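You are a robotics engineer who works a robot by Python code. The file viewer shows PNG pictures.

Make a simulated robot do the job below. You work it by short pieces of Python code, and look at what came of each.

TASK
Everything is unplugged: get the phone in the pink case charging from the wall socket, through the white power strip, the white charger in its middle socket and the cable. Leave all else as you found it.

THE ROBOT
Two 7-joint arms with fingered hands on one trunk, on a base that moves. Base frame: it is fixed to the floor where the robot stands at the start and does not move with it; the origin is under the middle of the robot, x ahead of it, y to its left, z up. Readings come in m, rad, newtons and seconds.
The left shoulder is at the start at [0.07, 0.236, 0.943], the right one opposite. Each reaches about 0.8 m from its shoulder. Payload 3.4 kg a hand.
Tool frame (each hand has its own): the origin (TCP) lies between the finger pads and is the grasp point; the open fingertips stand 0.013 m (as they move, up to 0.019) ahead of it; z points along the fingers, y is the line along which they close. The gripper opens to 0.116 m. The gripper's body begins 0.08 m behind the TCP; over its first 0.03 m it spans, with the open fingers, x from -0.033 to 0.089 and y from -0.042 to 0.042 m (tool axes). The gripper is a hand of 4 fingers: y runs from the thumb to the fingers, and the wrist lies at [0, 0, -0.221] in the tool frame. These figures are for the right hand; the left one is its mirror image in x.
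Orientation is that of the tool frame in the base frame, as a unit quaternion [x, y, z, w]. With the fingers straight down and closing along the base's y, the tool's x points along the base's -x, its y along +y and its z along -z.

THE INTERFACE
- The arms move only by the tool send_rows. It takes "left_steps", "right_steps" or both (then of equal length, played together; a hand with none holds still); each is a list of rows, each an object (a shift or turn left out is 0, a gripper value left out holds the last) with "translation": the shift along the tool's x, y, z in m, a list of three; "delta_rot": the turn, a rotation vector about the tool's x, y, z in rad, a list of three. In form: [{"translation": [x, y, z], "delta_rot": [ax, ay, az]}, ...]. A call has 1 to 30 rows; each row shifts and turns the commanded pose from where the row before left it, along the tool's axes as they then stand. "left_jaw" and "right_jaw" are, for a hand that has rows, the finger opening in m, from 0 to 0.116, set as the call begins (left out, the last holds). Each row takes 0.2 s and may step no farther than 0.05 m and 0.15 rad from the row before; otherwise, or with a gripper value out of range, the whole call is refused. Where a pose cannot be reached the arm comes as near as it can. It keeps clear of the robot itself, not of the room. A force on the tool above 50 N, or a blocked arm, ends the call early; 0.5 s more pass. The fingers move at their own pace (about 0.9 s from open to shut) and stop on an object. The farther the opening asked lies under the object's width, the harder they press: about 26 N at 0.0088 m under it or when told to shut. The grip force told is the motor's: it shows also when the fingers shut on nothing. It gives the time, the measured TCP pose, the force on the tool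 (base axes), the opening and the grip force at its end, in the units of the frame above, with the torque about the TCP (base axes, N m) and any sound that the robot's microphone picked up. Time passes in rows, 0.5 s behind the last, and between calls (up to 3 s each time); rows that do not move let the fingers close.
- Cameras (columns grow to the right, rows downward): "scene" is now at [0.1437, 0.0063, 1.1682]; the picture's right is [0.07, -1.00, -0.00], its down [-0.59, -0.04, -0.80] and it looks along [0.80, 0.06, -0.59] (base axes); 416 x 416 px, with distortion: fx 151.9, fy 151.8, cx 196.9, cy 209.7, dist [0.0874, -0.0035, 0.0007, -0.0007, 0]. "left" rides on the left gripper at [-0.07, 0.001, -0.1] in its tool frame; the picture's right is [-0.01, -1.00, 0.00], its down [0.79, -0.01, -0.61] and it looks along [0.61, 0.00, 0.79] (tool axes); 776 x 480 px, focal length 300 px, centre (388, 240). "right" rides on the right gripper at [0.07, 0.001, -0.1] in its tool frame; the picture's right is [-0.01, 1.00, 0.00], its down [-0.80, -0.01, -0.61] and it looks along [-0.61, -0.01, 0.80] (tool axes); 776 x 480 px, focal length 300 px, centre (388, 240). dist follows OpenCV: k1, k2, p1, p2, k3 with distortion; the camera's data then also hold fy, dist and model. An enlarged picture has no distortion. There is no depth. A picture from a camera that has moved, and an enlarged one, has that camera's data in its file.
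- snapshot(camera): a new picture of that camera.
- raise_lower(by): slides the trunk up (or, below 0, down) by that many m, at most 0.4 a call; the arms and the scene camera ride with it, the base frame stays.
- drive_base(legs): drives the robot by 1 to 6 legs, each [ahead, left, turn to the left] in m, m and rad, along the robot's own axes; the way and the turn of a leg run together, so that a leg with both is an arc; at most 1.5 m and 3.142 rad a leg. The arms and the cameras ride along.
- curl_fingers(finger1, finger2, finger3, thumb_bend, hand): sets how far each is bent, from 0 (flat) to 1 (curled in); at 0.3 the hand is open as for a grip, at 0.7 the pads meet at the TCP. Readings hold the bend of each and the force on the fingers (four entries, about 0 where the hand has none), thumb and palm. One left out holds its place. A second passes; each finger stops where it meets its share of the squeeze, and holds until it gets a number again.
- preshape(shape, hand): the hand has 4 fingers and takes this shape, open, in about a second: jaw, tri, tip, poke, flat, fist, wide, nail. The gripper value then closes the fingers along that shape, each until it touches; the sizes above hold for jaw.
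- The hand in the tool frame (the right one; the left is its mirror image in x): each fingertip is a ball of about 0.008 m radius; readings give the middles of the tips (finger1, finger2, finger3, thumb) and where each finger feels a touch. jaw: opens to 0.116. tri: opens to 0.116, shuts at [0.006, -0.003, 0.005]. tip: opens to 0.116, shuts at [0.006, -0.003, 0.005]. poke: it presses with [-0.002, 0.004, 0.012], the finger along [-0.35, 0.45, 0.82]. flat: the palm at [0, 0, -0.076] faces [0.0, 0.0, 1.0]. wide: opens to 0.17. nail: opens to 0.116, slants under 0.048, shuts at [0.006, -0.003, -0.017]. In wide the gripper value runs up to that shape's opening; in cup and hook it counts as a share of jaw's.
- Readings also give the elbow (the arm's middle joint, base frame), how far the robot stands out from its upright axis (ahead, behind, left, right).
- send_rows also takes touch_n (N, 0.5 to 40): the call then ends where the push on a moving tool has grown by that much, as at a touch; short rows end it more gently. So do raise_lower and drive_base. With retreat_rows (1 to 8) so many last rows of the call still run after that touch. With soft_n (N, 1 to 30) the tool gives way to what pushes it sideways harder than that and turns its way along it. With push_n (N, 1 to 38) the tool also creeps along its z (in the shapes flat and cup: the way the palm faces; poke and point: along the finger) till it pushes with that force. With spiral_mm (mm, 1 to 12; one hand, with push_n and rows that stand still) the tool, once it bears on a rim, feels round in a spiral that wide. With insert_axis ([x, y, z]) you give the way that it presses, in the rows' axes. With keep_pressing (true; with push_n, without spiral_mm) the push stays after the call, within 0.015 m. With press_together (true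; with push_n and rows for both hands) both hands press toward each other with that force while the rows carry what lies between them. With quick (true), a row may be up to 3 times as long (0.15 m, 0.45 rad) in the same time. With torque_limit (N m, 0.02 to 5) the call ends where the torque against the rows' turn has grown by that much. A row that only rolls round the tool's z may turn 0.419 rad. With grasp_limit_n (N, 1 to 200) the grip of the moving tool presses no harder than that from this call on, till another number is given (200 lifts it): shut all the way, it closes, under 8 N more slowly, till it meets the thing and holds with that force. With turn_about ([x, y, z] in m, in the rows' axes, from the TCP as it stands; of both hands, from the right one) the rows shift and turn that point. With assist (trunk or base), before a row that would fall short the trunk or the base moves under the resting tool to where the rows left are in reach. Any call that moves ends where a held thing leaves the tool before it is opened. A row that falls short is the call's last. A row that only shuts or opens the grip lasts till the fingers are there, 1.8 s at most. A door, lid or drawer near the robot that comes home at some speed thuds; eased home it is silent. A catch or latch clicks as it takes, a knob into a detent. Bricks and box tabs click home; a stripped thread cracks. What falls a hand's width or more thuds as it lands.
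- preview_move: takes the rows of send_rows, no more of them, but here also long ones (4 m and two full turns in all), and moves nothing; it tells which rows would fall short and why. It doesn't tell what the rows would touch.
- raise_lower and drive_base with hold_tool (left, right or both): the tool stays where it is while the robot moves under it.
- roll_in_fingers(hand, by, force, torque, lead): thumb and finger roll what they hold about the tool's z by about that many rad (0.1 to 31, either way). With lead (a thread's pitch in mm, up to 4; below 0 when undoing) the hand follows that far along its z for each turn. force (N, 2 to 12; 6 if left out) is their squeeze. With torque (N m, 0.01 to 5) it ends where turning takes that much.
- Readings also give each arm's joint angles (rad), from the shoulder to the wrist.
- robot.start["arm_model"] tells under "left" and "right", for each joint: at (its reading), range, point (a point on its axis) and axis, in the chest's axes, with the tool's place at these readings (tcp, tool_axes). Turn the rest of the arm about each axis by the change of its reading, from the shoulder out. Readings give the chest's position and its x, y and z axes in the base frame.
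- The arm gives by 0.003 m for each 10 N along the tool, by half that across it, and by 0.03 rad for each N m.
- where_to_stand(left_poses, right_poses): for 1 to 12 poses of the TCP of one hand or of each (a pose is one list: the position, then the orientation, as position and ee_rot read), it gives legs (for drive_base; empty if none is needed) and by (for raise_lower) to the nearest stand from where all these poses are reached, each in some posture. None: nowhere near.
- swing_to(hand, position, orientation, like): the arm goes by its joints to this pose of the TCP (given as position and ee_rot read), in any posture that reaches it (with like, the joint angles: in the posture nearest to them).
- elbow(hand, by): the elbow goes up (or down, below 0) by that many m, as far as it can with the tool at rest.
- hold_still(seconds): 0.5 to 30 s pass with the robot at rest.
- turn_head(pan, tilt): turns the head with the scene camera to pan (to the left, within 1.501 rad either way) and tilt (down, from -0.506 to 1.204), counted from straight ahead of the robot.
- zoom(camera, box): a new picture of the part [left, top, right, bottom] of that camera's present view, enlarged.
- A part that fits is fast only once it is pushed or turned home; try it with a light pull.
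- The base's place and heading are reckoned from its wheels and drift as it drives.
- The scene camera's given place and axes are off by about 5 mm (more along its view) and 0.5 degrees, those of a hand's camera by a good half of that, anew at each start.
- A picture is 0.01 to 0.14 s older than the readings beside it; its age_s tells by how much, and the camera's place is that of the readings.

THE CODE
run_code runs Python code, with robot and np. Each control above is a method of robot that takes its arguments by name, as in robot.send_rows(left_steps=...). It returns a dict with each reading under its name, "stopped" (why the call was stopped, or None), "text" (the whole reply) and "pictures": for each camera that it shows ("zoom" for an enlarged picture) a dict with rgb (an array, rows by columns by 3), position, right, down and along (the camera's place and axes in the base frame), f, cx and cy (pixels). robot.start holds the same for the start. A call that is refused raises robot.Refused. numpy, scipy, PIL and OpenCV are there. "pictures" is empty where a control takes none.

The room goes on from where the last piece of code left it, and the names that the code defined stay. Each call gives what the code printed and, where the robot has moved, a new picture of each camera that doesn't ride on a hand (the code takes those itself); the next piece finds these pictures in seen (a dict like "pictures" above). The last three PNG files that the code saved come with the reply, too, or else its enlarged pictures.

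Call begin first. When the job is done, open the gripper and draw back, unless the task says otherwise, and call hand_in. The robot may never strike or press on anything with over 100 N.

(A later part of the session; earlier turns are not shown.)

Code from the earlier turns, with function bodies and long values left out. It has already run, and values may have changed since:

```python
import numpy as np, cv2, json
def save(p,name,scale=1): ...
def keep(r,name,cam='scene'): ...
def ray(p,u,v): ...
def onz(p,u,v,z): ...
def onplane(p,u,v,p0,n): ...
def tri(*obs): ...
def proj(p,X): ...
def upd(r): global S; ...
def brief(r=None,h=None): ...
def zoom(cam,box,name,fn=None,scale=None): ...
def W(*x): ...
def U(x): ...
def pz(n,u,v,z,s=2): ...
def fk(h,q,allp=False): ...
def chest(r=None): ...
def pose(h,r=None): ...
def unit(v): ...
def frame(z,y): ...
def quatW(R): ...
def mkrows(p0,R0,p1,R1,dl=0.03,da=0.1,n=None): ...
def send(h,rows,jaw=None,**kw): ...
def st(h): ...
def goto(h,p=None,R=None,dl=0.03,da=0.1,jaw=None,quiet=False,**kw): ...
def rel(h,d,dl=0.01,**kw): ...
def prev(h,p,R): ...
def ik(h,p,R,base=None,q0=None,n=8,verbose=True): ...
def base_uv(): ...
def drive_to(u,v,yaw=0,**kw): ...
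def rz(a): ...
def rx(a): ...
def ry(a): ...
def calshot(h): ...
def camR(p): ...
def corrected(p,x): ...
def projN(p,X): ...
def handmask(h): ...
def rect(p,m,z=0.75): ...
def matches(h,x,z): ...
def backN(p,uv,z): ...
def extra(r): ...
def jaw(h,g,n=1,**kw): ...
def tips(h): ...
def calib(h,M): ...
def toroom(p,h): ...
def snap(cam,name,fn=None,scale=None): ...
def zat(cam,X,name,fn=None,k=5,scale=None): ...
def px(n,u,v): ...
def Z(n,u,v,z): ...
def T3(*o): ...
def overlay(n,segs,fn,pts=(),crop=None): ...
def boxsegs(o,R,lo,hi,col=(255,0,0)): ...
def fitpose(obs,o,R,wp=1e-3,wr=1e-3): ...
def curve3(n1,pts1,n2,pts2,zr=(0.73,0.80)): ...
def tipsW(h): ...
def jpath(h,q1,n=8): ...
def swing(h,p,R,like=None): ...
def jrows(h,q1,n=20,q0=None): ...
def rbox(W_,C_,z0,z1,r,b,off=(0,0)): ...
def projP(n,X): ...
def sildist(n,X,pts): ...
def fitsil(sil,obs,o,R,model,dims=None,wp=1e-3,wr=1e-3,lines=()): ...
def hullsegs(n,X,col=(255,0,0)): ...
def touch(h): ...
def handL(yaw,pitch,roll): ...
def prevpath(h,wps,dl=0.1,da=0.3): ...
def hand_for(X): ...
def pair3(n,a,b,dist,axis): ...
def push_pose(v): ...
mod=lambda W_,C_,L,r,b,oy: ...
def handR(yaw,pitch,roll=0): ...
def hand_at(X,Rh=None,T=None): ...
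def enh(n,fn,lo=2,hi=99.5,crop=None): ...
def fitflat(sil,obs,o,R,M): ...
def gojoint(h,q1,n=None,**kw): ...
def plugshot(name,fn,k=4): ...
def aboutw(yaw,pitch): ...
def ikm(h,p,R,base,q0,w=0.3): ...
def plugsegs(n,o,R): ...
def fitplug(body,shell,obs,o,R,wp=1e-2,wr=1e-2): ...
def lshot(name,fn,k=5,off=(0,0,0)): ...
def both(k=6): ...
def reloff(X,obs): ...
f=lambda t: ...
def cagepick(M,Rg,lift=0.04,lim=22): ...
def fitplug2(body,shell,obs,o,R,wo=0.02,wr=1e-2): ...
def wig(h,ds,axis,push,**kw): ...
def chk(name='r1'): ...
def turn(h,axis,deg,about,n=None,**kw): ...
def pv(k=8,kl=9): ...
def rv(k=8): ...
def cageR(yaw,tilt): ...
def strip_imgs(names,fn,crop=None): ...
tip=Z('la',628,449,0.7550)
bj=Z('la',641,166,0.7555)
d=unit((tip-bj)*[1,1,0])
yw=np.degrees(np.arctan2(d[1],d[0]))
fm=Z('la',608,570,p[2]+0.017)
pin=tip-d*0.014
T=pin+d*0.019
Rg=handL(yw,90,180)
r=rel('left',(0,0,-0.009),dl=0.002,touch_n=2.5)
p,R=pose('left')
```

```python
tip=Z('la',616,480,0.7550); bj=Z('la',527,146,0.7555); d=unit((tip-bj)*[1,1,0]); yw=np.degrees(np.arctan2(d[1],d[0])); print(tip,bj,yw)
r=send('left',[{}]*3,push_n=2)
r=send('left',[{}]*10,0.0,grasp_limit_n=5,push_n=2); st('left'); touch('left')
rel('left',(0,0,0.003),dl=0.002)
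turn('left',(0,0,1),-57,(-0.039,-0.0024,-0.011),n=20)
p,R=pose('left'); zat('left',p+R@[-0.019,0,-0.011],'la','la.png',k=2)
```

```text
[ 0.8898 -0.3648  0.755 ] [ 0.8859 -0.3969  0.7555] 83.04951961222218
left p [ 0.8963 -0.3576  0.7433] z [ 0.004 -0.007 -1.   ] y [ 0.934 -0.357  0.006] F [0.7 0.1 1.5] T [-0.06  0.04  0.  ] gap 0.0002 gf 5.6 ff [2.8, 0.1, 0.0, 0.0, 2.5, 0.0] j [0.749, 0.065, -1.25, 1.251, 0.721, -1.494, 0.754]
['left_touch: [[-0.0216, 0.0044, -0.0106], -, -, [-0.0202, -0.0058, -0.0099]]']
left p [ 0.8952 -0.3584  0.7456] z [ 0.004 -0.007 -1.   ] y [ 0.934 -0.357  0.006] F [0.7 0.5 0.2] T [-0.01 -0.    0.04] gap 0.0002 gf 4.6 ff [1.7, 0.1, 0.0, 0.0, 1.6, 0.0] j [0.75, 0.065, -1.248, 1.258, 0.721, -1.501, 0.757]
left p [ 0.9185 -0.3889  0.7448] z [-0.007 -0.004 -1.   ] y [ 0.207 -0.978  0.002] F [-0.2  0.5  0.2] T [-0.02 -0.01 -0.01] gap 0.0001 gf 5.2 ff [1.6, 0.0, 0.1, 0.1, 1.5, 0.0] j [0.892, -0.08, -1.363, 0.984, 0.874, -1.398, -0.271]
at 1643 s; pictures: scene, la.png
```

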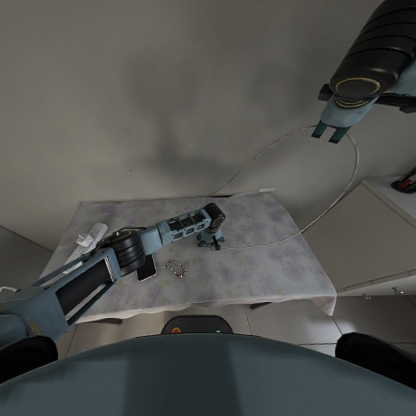

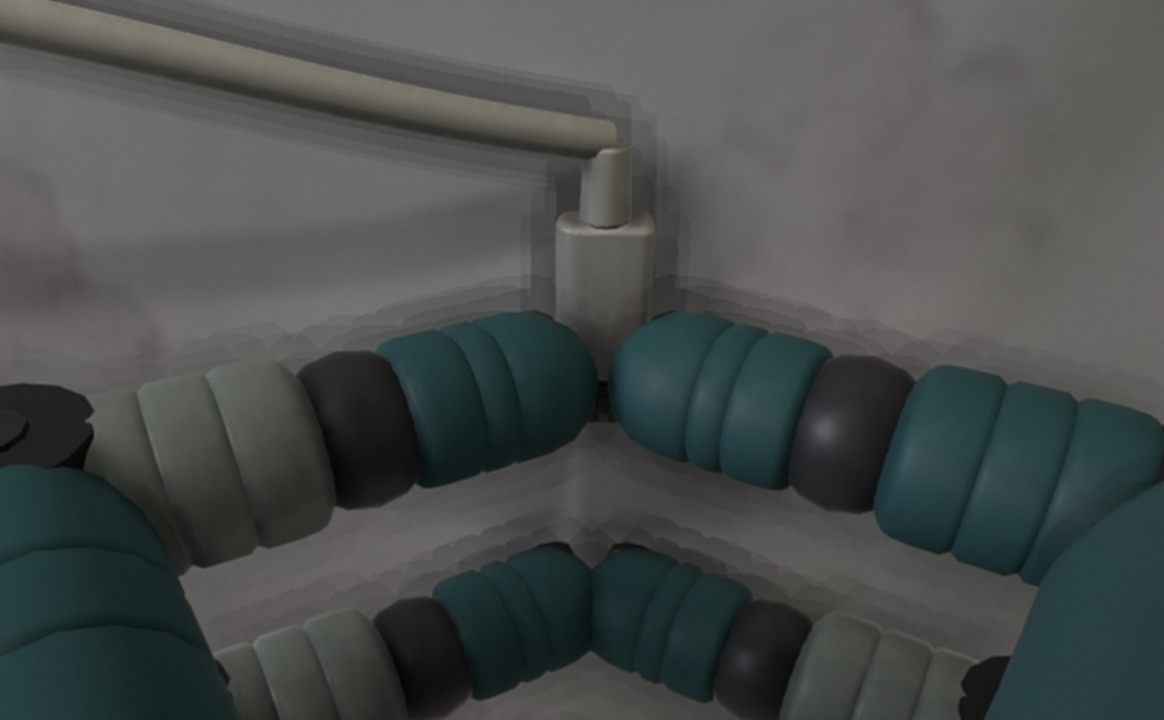

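```python
for lim in (10,16,24):
    jaw('left',0.0,4,grasp_limit_n=lim); st('left'); touch('left')
p,R=pose('left'); zat('left',p+R@[-0.019,0,-0.011],'la','la.png',k=3)
zat('scene',p,'sa','sa.png',k=8)
```

```text
left p [ 0.9184 -0.3887  0.745 ] z [-0.007 -0.004 -1.   ] y [ 0.207 -0.978  0.002] F [ 0.6 -0.5 -1.2] T [-0.01  0.01 -0.02] gap 0.0001 gf 10.5 ff [5.9, 0.1, 0.0, 0.0, 5.8, 0.0] j [0.892, -0.079, -1.361, 0.986, 0.874, -1.4, -0.269]
['left_touch: [[-0.0191, 0.004, -0.01], -, -, [-0.021, -0.0056, -0.0098]]']
left p [ 0.9184 -0.3887  0.745 ] z [-0.007 -0.004 -1.   ] y [ 0.207 -0.978  0.002] F [ 0.1 -0.5 -0.1] T [ 0.   -0.01  0.  ] gap 0.0 gf 16.6 ff [11.0, 0.0, 0.0, 0.0, 10.7, 0.1] j [0.892, -0.079, -1.361, 0.986, 0.874, -1.4, -0.269]
['left_touch: [[-0.0199, 0.004, -0.0096], -, -, [-0.0196, -0.0057, -0.01]]']
left p [ 0.9184 -0.3887  0.745 ] z [-0.007 -0.004 -1.   ] y [ 0.207 -0.978  0.002] F [ 0.2  0.1 -0.2] T [-0.02 -0.   -0.03] gap 0.0 gf 24.1 ff [16.9, 0.0, 0.0, 0.0, 16.6, 0.1] j [0.892, -0.079, -1.363, 0.986, 0.874, -1.4, -0.269]
['left_touch: [[-0.0191, 0.0049, -0.01], -, -, [-0.0206, -0.0061, -0.0102]]']
at 1649 s; pictures: scene, la.png, sa.png
```

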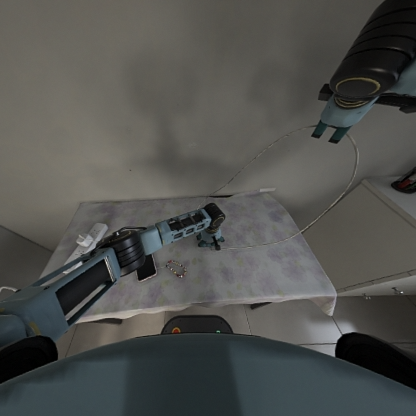

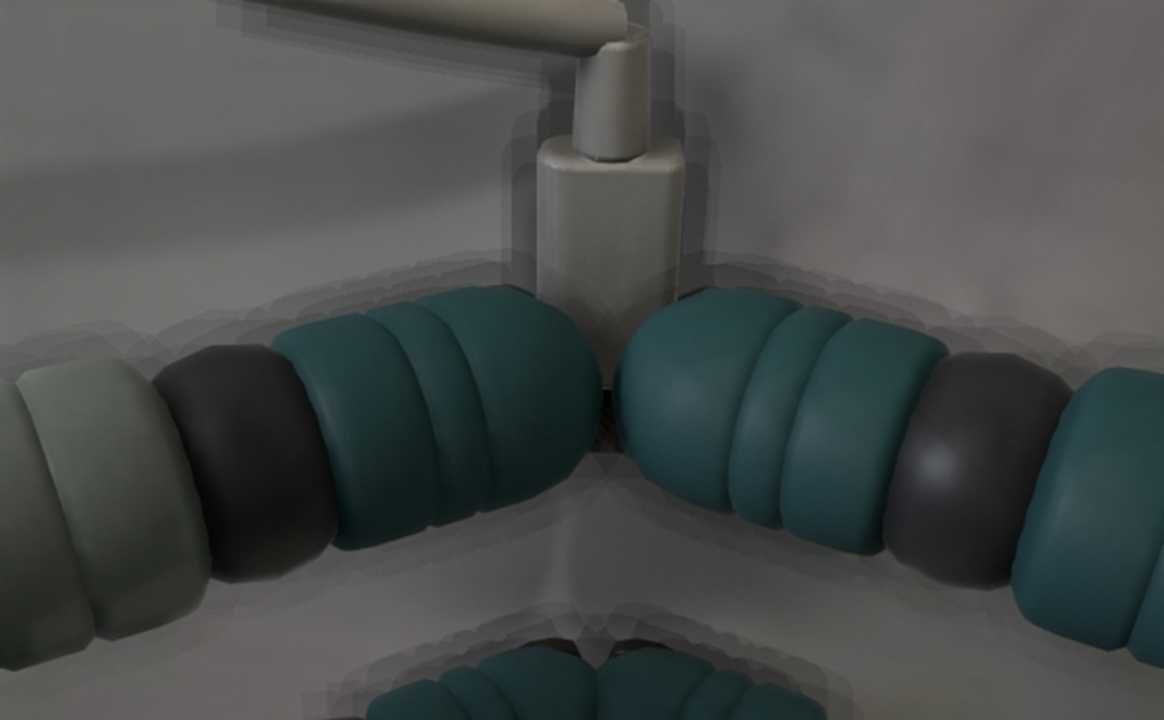

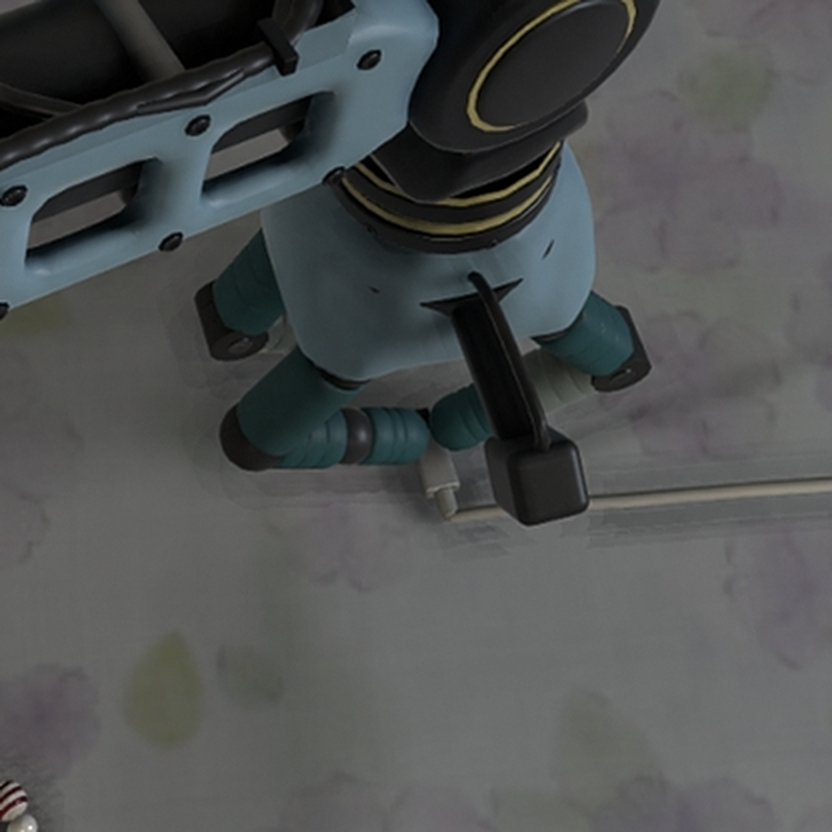

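```python
jaw('left',0.0,3,grasp_limit_n=6)
r=rel('left',(0,0,-0.003),dl=0.0015,touch_n=2.5)
rel('left',(0,0,0.0006))
jaw('left',0.022,6,grasp_limit_n=6)
p,R=pose('left'); zat('left',p+R@[-0.019,0,-0.011],'la','la.png',k=2.5)
rel('left',(0,0,0.02),dl=0.005)
p,R=pose('left'); goto('left',p-R[:,0]*0.044,R,dl=0.01)
p,R=pose('left'); zat('left',p+R@[0.015,0,0.0],'lb','lb.png',k=3)
```

```text
STOPPED: stopped in row 2 (left hand): the force on the tool changed by as much as was asked; the commanded pose now lies on the row's line, as far along as the tool got
  >> stopped in row 2 (left hand): the force on the tool changed by as much as was asked; the commanded pose now lies on the row's line, as far along as the tool got
left p [ 0.9185 -0.3886  0.7444] z [-0.007 -0.004 -1.   ] y [ 0.207 -0.978  0.002] F [-0.4  0.1  0. ] T [-0.02 -0.01  0.04] gap 0.0 gf 6.0 ff [3.1, 0.1, 0.0, 0.1, 3.1, 0.0] j [0.89, -0.079, -1.361, 0.984, 0.873, -1.398, -0.271]
left p [ 0.9185 -0.3885  0.7443] z [-0.007 -0.004 -1.   ] y [ 0.207 -0.978  0.002] F [ 0.4 -0.6  0.7] T [0.01 0.01 0.  ] gap 0.0 gf 6.2 ff [3.2, 0.0, 0.1, 0.1, 3.1, 0.0] j [0.89, -0.079, -1.361, 0.984, 0.873, -1.398, -0.271]
left p [ 0.9184 -0.3882  0.7643] z [-0.007 -0.004 -1.   ] y [ 0.207 -0.978  0.002] F [-0.2 -0.4 -0.1] T [-0.01 -0.01 -0.01] gap 0.0221 gf 0.0 ff [0.1, 0.0, 0.1, 0.0, 0.0, 0.1] j [0.909, -0.056, -1.346, 1.054, 0.881, -1.45, -0.246]
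left p [ 0.8752 -0.3966  0.7643] z [-0.005 -0.003 -1.   ] y [ 0.207 -0.978  0.002] F [0.4 0.1 0.5] T [ 0.05  0.02 -0.04] gap 0.0221 gf 0.1 ff [0.0, 0.1, 0.0, 0.0, 0.0, 0.0] j [0.852, -0.016, -1.377, 1.234, 0.836, -1.497, -0.117]
   err [-0.0001  0.0007 -0.0004] [ 0.    -0.002  0.   ]
at 1660 s; pictures: scene, la.png, lb.png
```

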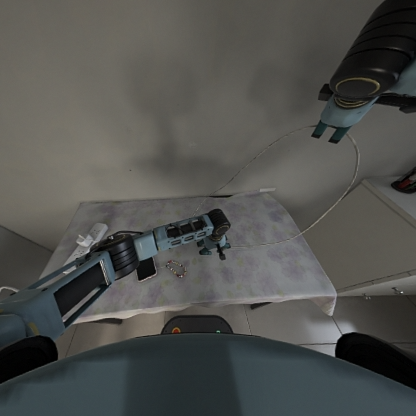

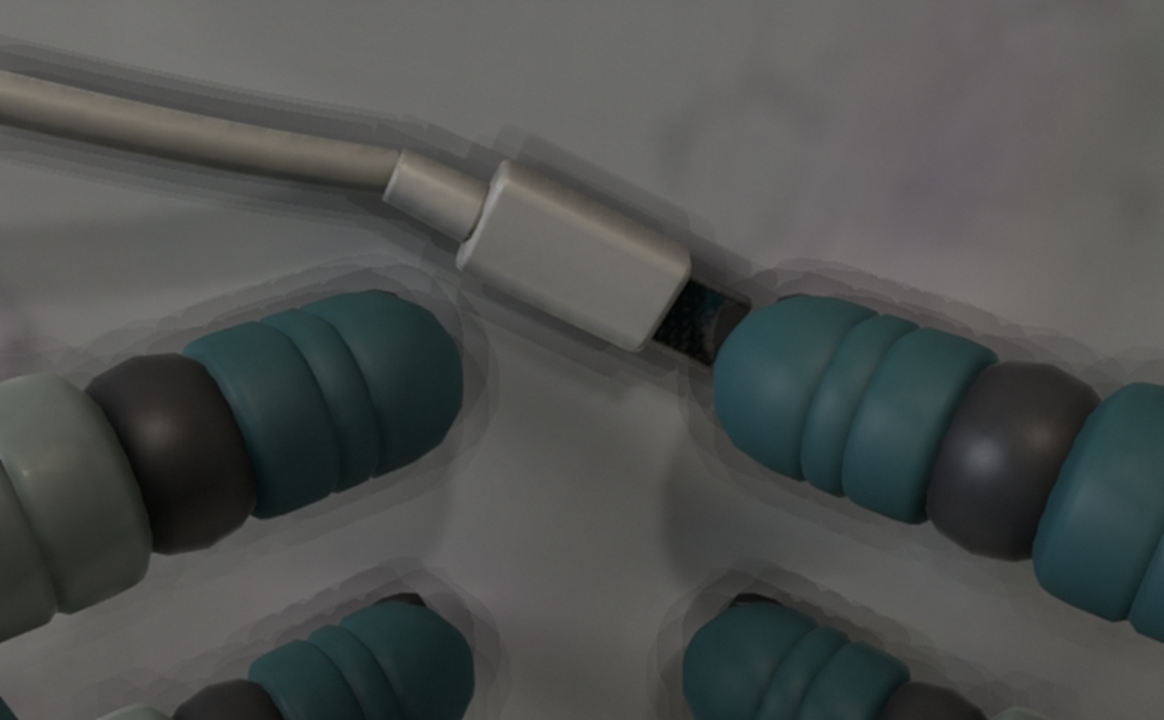

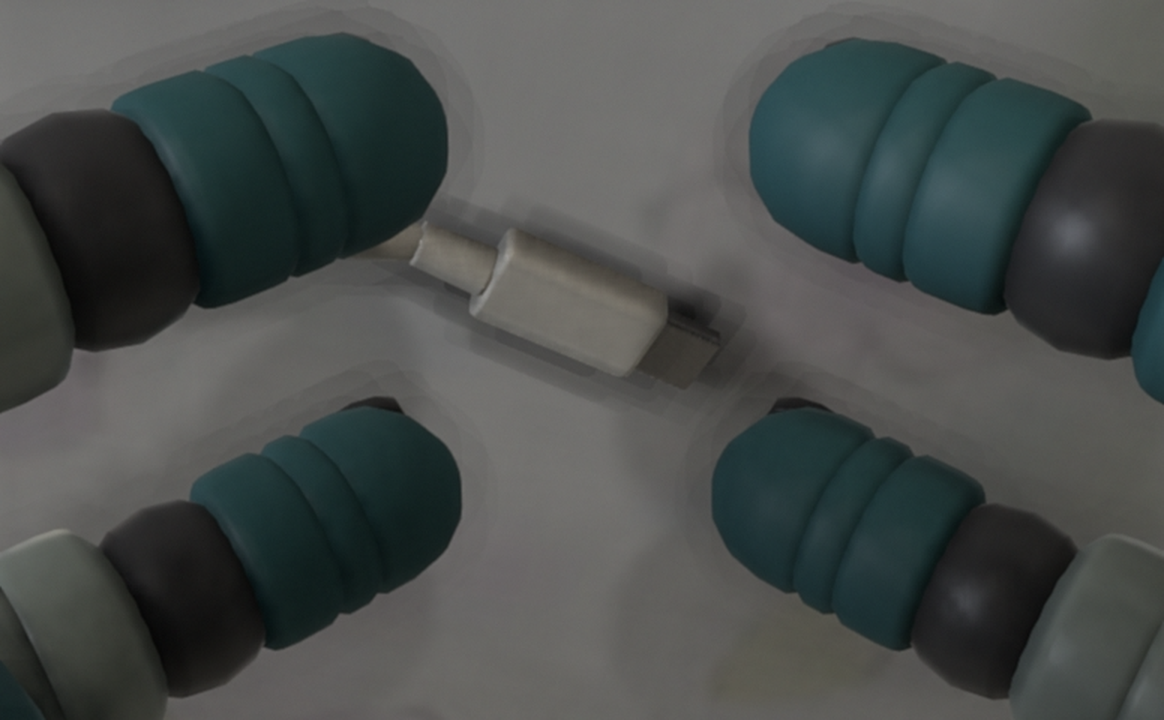

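```python
tip=Z('lb',703,362,0.7550); bj=Z('lb',420,243,0.7555); d=unit((tip-bj)*[1,1,0]); yw=np.degrees(np.arctan2(d[1],d[0])); print(tip,bj,yw)
FAR=np.array([0.019,-0.0024,-0.010])
def farpose(pin,yaw,tilt,z):
    R=handL(yaw,90+tilt,180); X=np.array([pin[0],pin[1],z]); return X-R@FAR,R
pin=tip-d*0.020
p1,R1=farpose(pin,yw-10,8,0.753+0.03); print(p1,R1[:,0],R1[:,2])
rel('left',(0,0,0.015)); prevpath('left',[(p1,R1)])
goto('left',p1,R1,dl=0.01,da=0.06)
zat('left',pin,'lb','lb.png',k=3)
```

```text
[ 0.8948 -0.3789  0.755 ] [ 0.8858 -0.4105  0.7555] 74.02076587414463
[ 0.8826 -0.4174  0.7757] [ 0.4338  0.8902 -0.1392] [-0.061  -0.1251 -0.9903]
left p [ 0.8757 -0.3967  0.7791] z [-0.007 -0.004 -1.   ] y [ 0.207 -0.978  0.002] F [ 0.  -0.2  0. ] T [-0.03 -0.02  0.  ] gap 0.0221 gf 0.1 ff [0.0, 0.0, 0.1, 0.1, 0.0, 0.0] j [0.866, -0.005, -1.361, 1.281, 0.848, -1.538, -0.103]
4 every row is in reach
left p [ 0.8832 -0.4193  0.7777] z [-0.062 -0.123 -0.991] y [ 0.898 -0.44  -0.001] F [-0.8 -0.2 -0.6] T [ 0.02 -0.02  0.  ] gap 0.0221 gf 0.0 ff [0.0, 0.0, 0.0, 0.0, 0.1, 0.0] j [0.761, -0.058, -1.175, 1.199, 0.778, -1.506, 0.658]
   err [ 0.0006 -0.0019  0.002 ] [ 0.002  0.001 -0.003]
at 1668 s; pictures: scene, lb.png
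```

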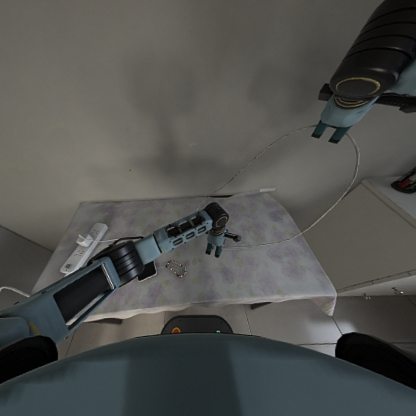

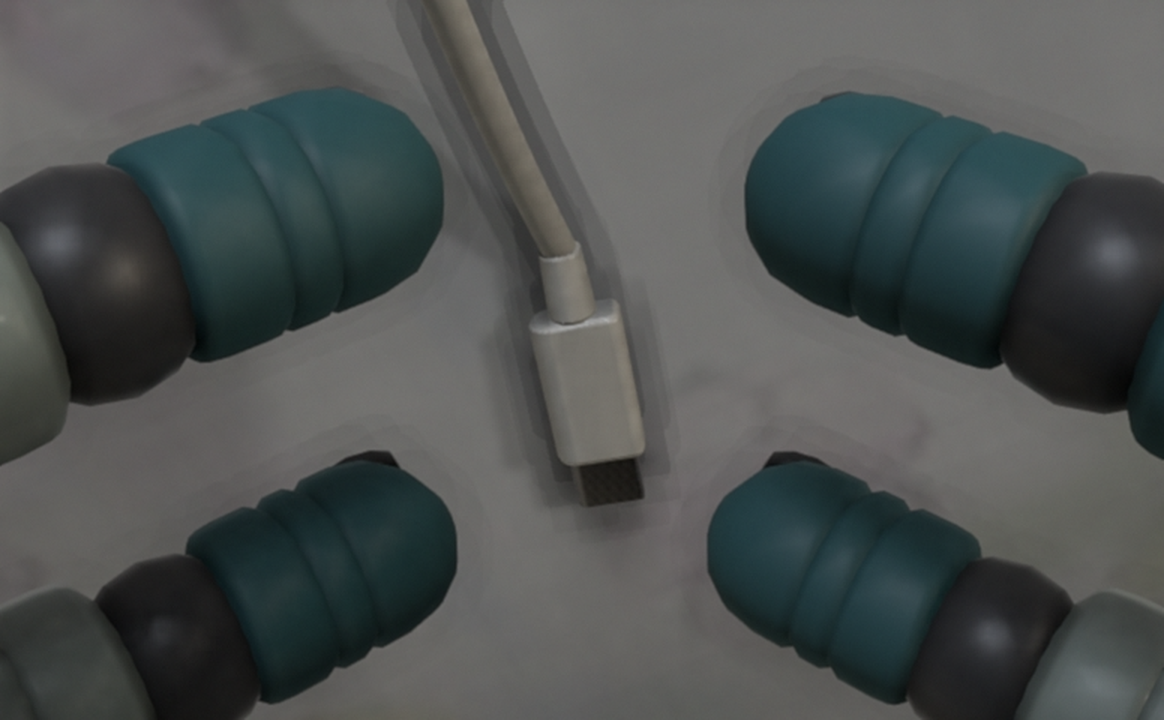

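```python
tip=Z('lb',613,502,0.7551); bj=Z('lb',560,252,0.7558); d=unit((tip-bj)*[1,1,0]); yw=np.degrees(np.arctan2(d[1],d[0])); print(tip,bj,yw,np.linalg.norm(tip-bj))
pin=tip-d*0.0195
p1,R1=farpose(pin,yw-8,8,0.753+0.008)
goto('left',p1,R1,dl=0.006,quiet=True)
r=rel('left',(0,0,-0.011),dl=0.002,touch_n=3)
p,R=pose('left'); print('far pt',p+R@FAR,'pin',pin); zat('left',p+R@FAR,'lb','lb.png',k=3.5)
```

```text
[ 0.8942 -0.379   0.7551] [ 0.8857 -0.4116  0.7558] 75.36541052681937 0.03365111686839146
STOPPED: stopped in row 6 (left hand): the force on the tool changed by as much as was asked; the commanded pose now lies on the row's line, as far along as the tool got
  >> stopped in row 6 (left hand): the force on the tool changed by as much as was asked; the commanded pose now lies on the row's line, as far along as the tool got
left p [ 0.882  -0.4169  0.7454] z [-0.06  -0.129 -0.99 ] y [ 0.924 -0.384 -0.006] F [ 0.3 -0.6  0.7] T [ 0.    0.   -0.01] gap 0.0223 gf 0.1 ff [0.1, 0.5, 0.0, 0.1, 0.0, 0.1] j [0.719, -0.07, -1.18, 1.121, 0.744, -1.426, 0.677]
far pt [ 0.8875 -0.3973  0.7526] pin [ 0.8893 -0.3979  0.7551]
at 1674 s; pictures: scene, lb.png
```

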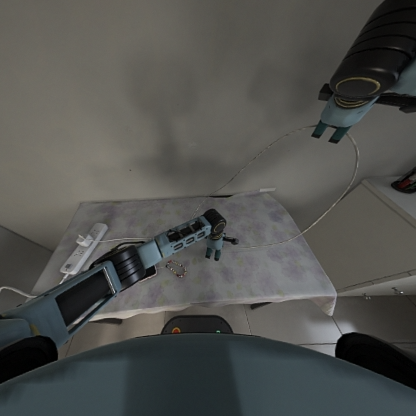

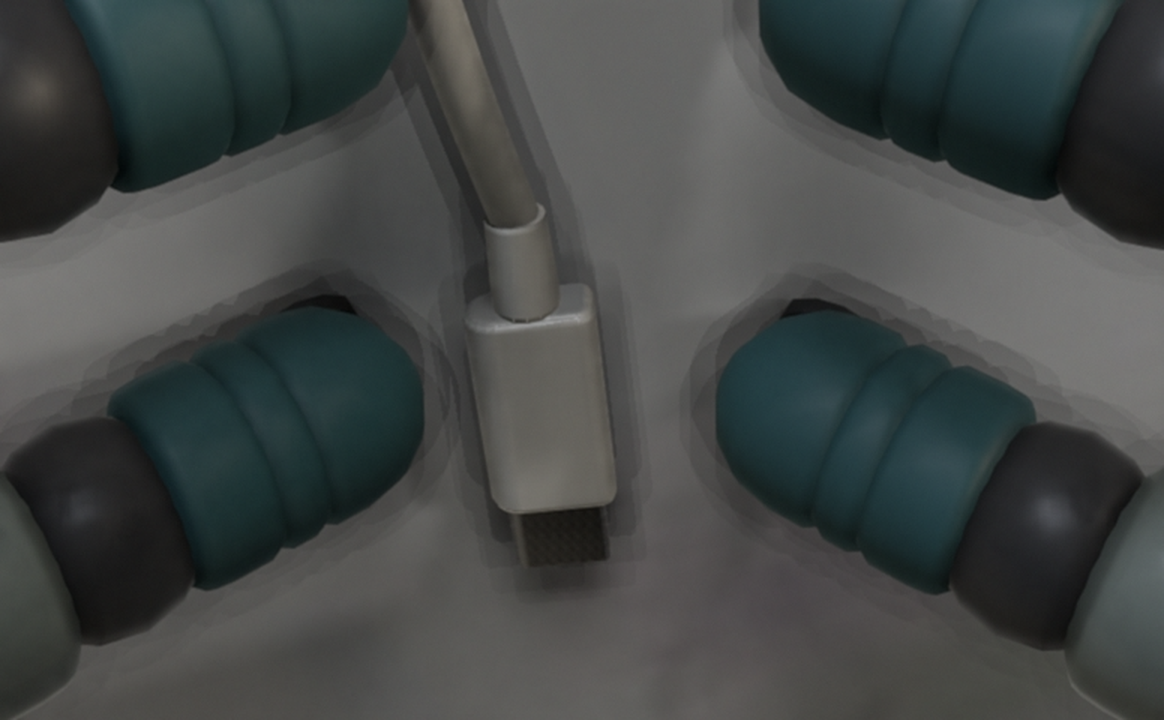

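```python
r=send('left',[{}]*3,push_n=3)
r=send('left',[{}]*10,0.0,grasp_limit_n=5,push_n=3); st('left'); touch('left')
jaw('left',0.0,3,grasp_limit_n=16); st('left'); touch('left')
rel('left',(0,0,0.008),dl=0.002); touch('left')
p,R=pose('left'); zat('left',p+R@FAR,'lb','lb.png',k=3.5); zat('scene',p,'sa','sa.png',k=8)
```

```text
left p [ 0.8817 -0.4167  0.745 ] z [-0.058 -0.127 -0.99 ] y [ 0.924 -0.383 -0.005] F [ 0.6 -1.3  3.2] T [ 0.06 -0.05 -0.04] gap 0.0 gf 5.7 ff [0.0, 5.6, 5.0, 0.1, 0.0, 0.1] j [0.719, -0.07, -1.18, 1.119, 0.744, -1.424, 0.675]
['left_touch: [-, [0.0185, 0.0036, -0.0121], [0.0183, -0.0043, -0.0121], -]']
left p [ 0.8817 -0.4167  0.745 ] z [-0.058 -0.127 -0.99 ] y [ 0.924 -0.383 -0.005] F [ 0.6 -0.5  2.8] T [ 0.07  0.   -0.03] gap 0.0 gf 5.2 ff [0.0, 5.6, 5.0, 0.0, 0.1, 0.0] j [0.719, -0.07, -1.18, 1.119, 0.744, -1.424, 0.675]
['left_touch: [-, [0.0178, 0.0042, -0.013], [0.0186, -0.004, -0.0132], -]']
left p [ 0.8808 -0.417   0.7524] z [-0.06  -0.129 -0.99 ] y [ 0.924 -0.384 -0.006] F [-0.2  0.5  0. ] T [-0.01 -0.    0.03] gap 0.0 gf 6.9 ff [0.0, 8.2, 7.2, 0.0, 0.0, 0.0] j [0.723, -0.063, -1.175, 1.147, 0.745, -1.445, 0.686]
['left_touch: [-, [0.0192, 0.0055, -0.009], [0.0192, -0.0056, -0.0098], -]']
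at 1683 s; pictures: scene, lb.png, sa.png
```

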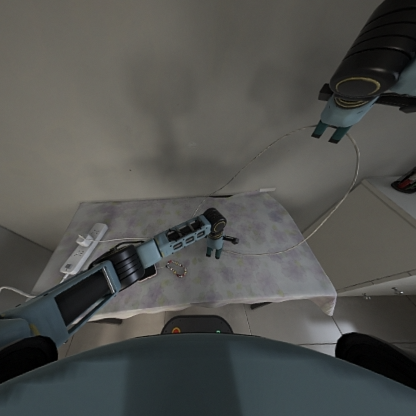

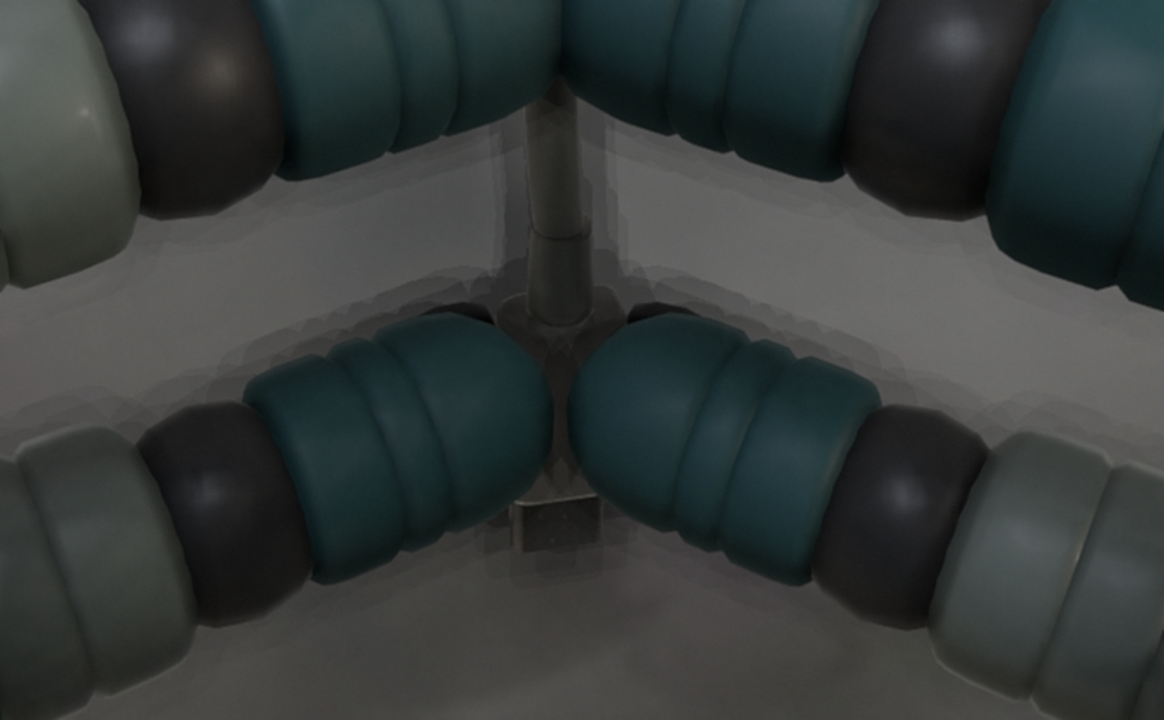

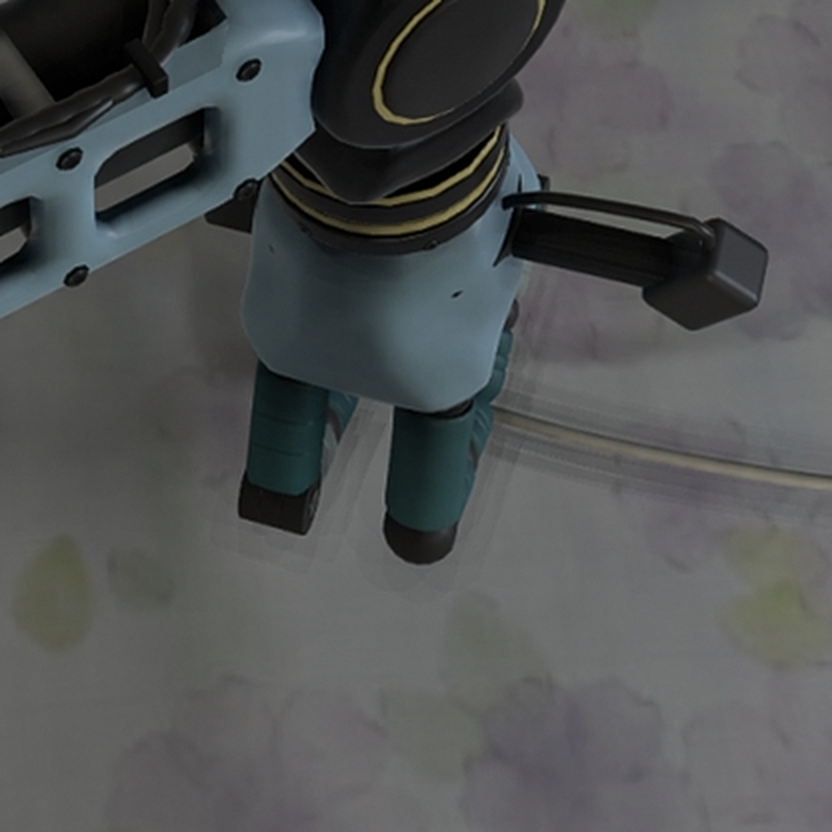

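```python
jaw('left',0.0,8,grasp_limit_n=18); st('left'); touch('left')
rel('left',(0,0,0.04),dl=0.005); touch('left')
p,R=pose('left'); zat('left',p+R@FAR,'lb','lb.png',k=3.5); zat('scene',p,'sa','sa.png',k=6)
```

```text
left p [ 0.8806 -0.4167  0.752 ] z [-0.06  -0.129 -0.99 ] y [ 0.924 -0.384 -0.006] F [-0.2  0.7 -0.1] T [-0.04 -0.02  0.05] gap 0.0 gf 7.8 ff [0.0, 7.5, 6.7, 0.0, 0.1, 0.0] j [0.721, -0.061, -1.175, 1.148, 0.745, -1.445, 0.686]
['left_touch: [-, [0.0184, 0.0052, -0.0088], [0.0195, -0.0055, -0.0088], -]']
left p [ 0.882  -0.4157  0.7912] z [-0.06  -0.129 -0.99 ] y [ 0.924 -0.384 -0.006] F [ 0.4  0.4 -0.1] T [0.01 0.   0.03] gap 0.0 gf 8.4 ff [0.0, 7.3, 6.7, 0.0, 0.0, 0.0] j [0.75, -0.038, -1.141, 1.262, 0.764, -1.55, 0.728]
['left_touch: [-, [0.0196, 0.0048, -0.0095], [0.0197, -0.0051, -0.0095], -]']
at 1690 s; pictures: scene, lb.png, sa.png
```

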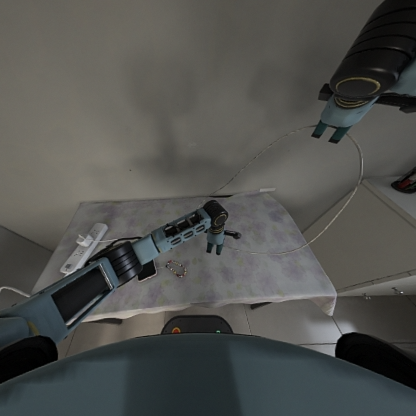

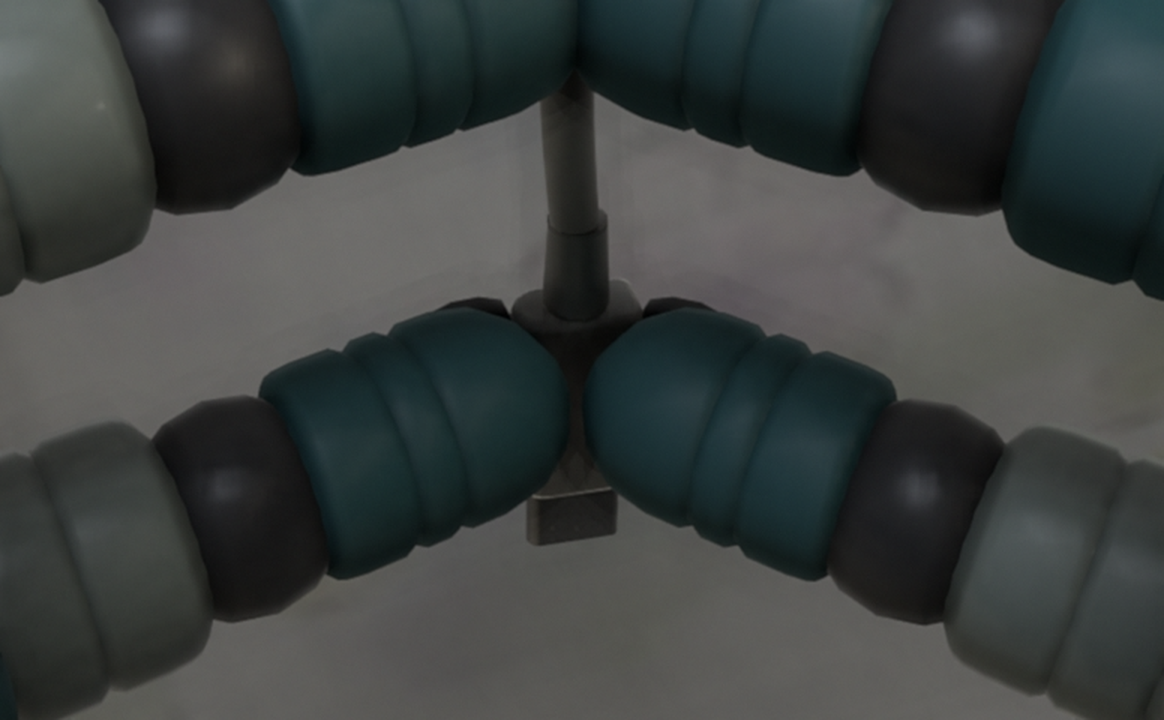

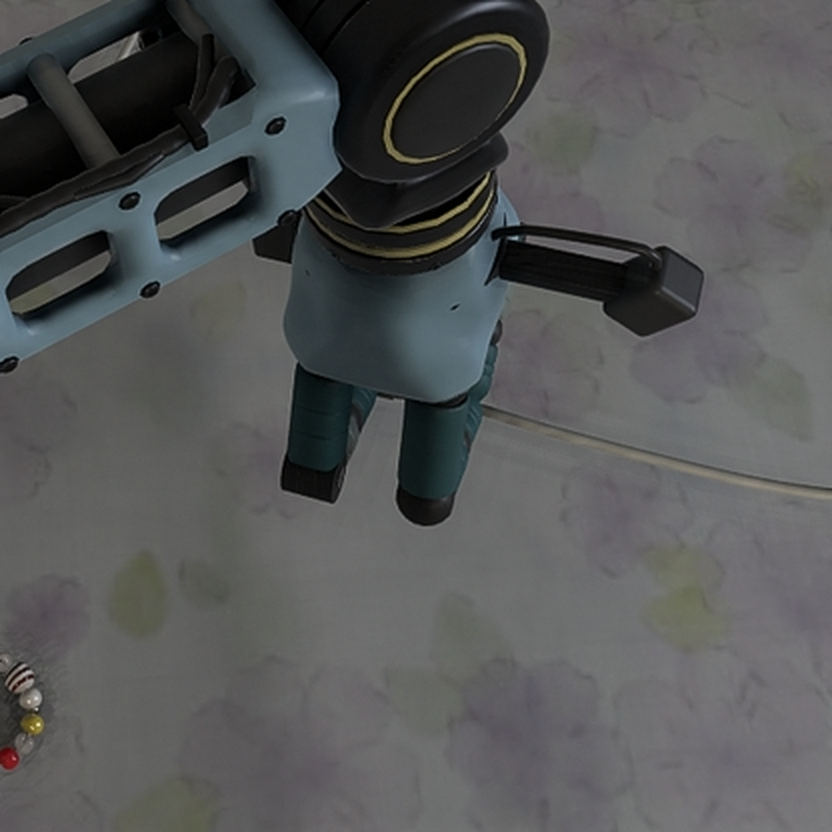

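```python
wp=((0.99,-0.72,1.08),cageR(25,-25)); prevpath('right',[wp])
goto('right',*wp,dl=0.008,da=0.03); st('left')
snap('scene','s0','s0.png'); p,R=pose('left'); zat('left',p+R@FAR,'lb','lb.png',k=1.6)
```

```text
3 every row is in reach
right p [ 0.9902 -0.7215  1.0793] z [ 0.179 -0.383 -0.906] y [-0.381  0.822 -0.423] F [-0.5  0.   0.7] T [-0.03  0.    0.  ] gap 0.0 gf 22.5 ff [0.0, 0.0, 0.0, 0.0, 0.1, 0.0] j [-0.852, 2.206, 0.866, 1.662, 1.525, -1.494, -1.449]
   err [ 0.0002 -0.0015 -0.0007] [ 0.    -0.002 -0.002]
left p [ 0.8819 -0.4157  0.7916] z [-0.06  -0.129 -0.99 ] y [ 0.924 -0.384 -0.006] F [ 0.5 -0.   0.6] T [-0.02 -0.04 -0.02] gap 0.0 gf 7.6 ff [0.0, 7.4, 6.6, 0.0, 0.1, 0.0] j [0.75, -0.037, -1.141, 1.267, 0.764, -1.552, 0.73]
at 1698 s; pictures: scene, s0.png, lb.png
```

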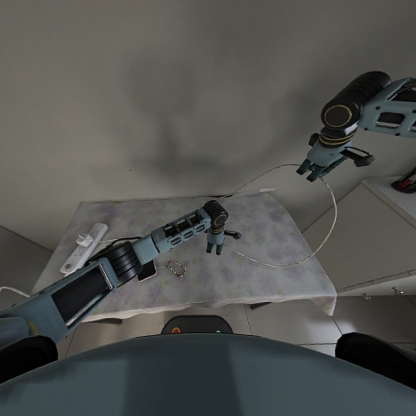

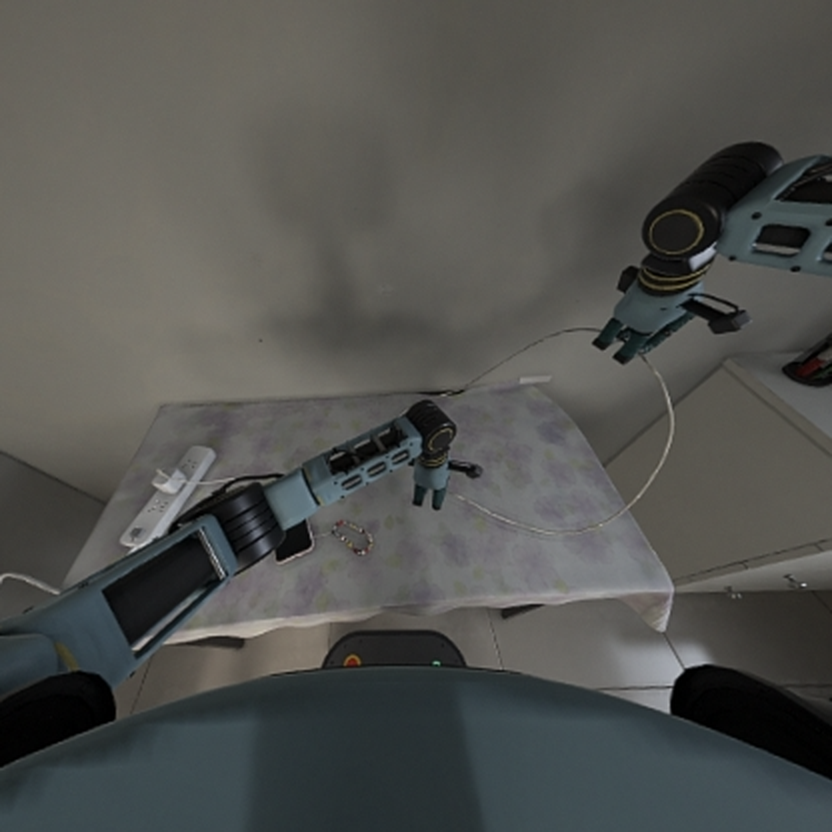

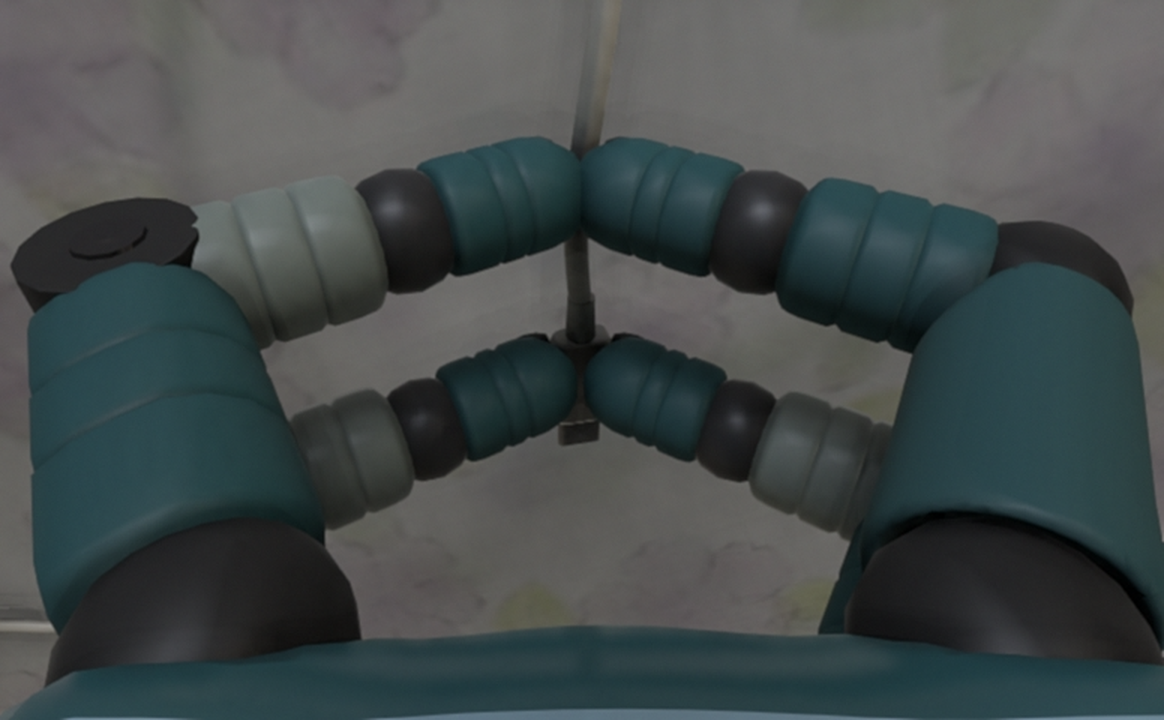

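```python
p,R=pose('left')
wp=((0.80,-0.30,0.81),handL(45,98,180)); prevpath('left',[wp])
goto('left',*wp,dl=0.006,da=0.025); touch('left')
snap('scene','s0','s0.png'); p,R=pose('left'); zat('left',p+R@FAR,'lb','lb.png',k=1.6); snap('right','r0','r0.png')
```

```text
2 every row is in reach
left p [ 0.7992 -0.3008  0.8114] z [-0.091 -0.1   -0.991] y [ 0.705 -0.709  0.007] F [-0.   1.1 -0.4] T [-0.02  0.03  0.02] gap 0.0 gf 8.8 ff [0.1, 7.5, 6.5, 0.1, 0.1, 0.0] j [0.616, 0.424, -1.175, 1.93, 0.855, -1.679, 0.515]
   err [-0.0008 -0.0008  0.0014] [-0.002 -0.007 -0.003]
['left_touch: [-, [0.0191, 0.0056, -0.009], [0.0196, -0.0051, -0.0088], -]']
at 1708 s; pictures: scene, s0.png, lb.png, r0.png
```

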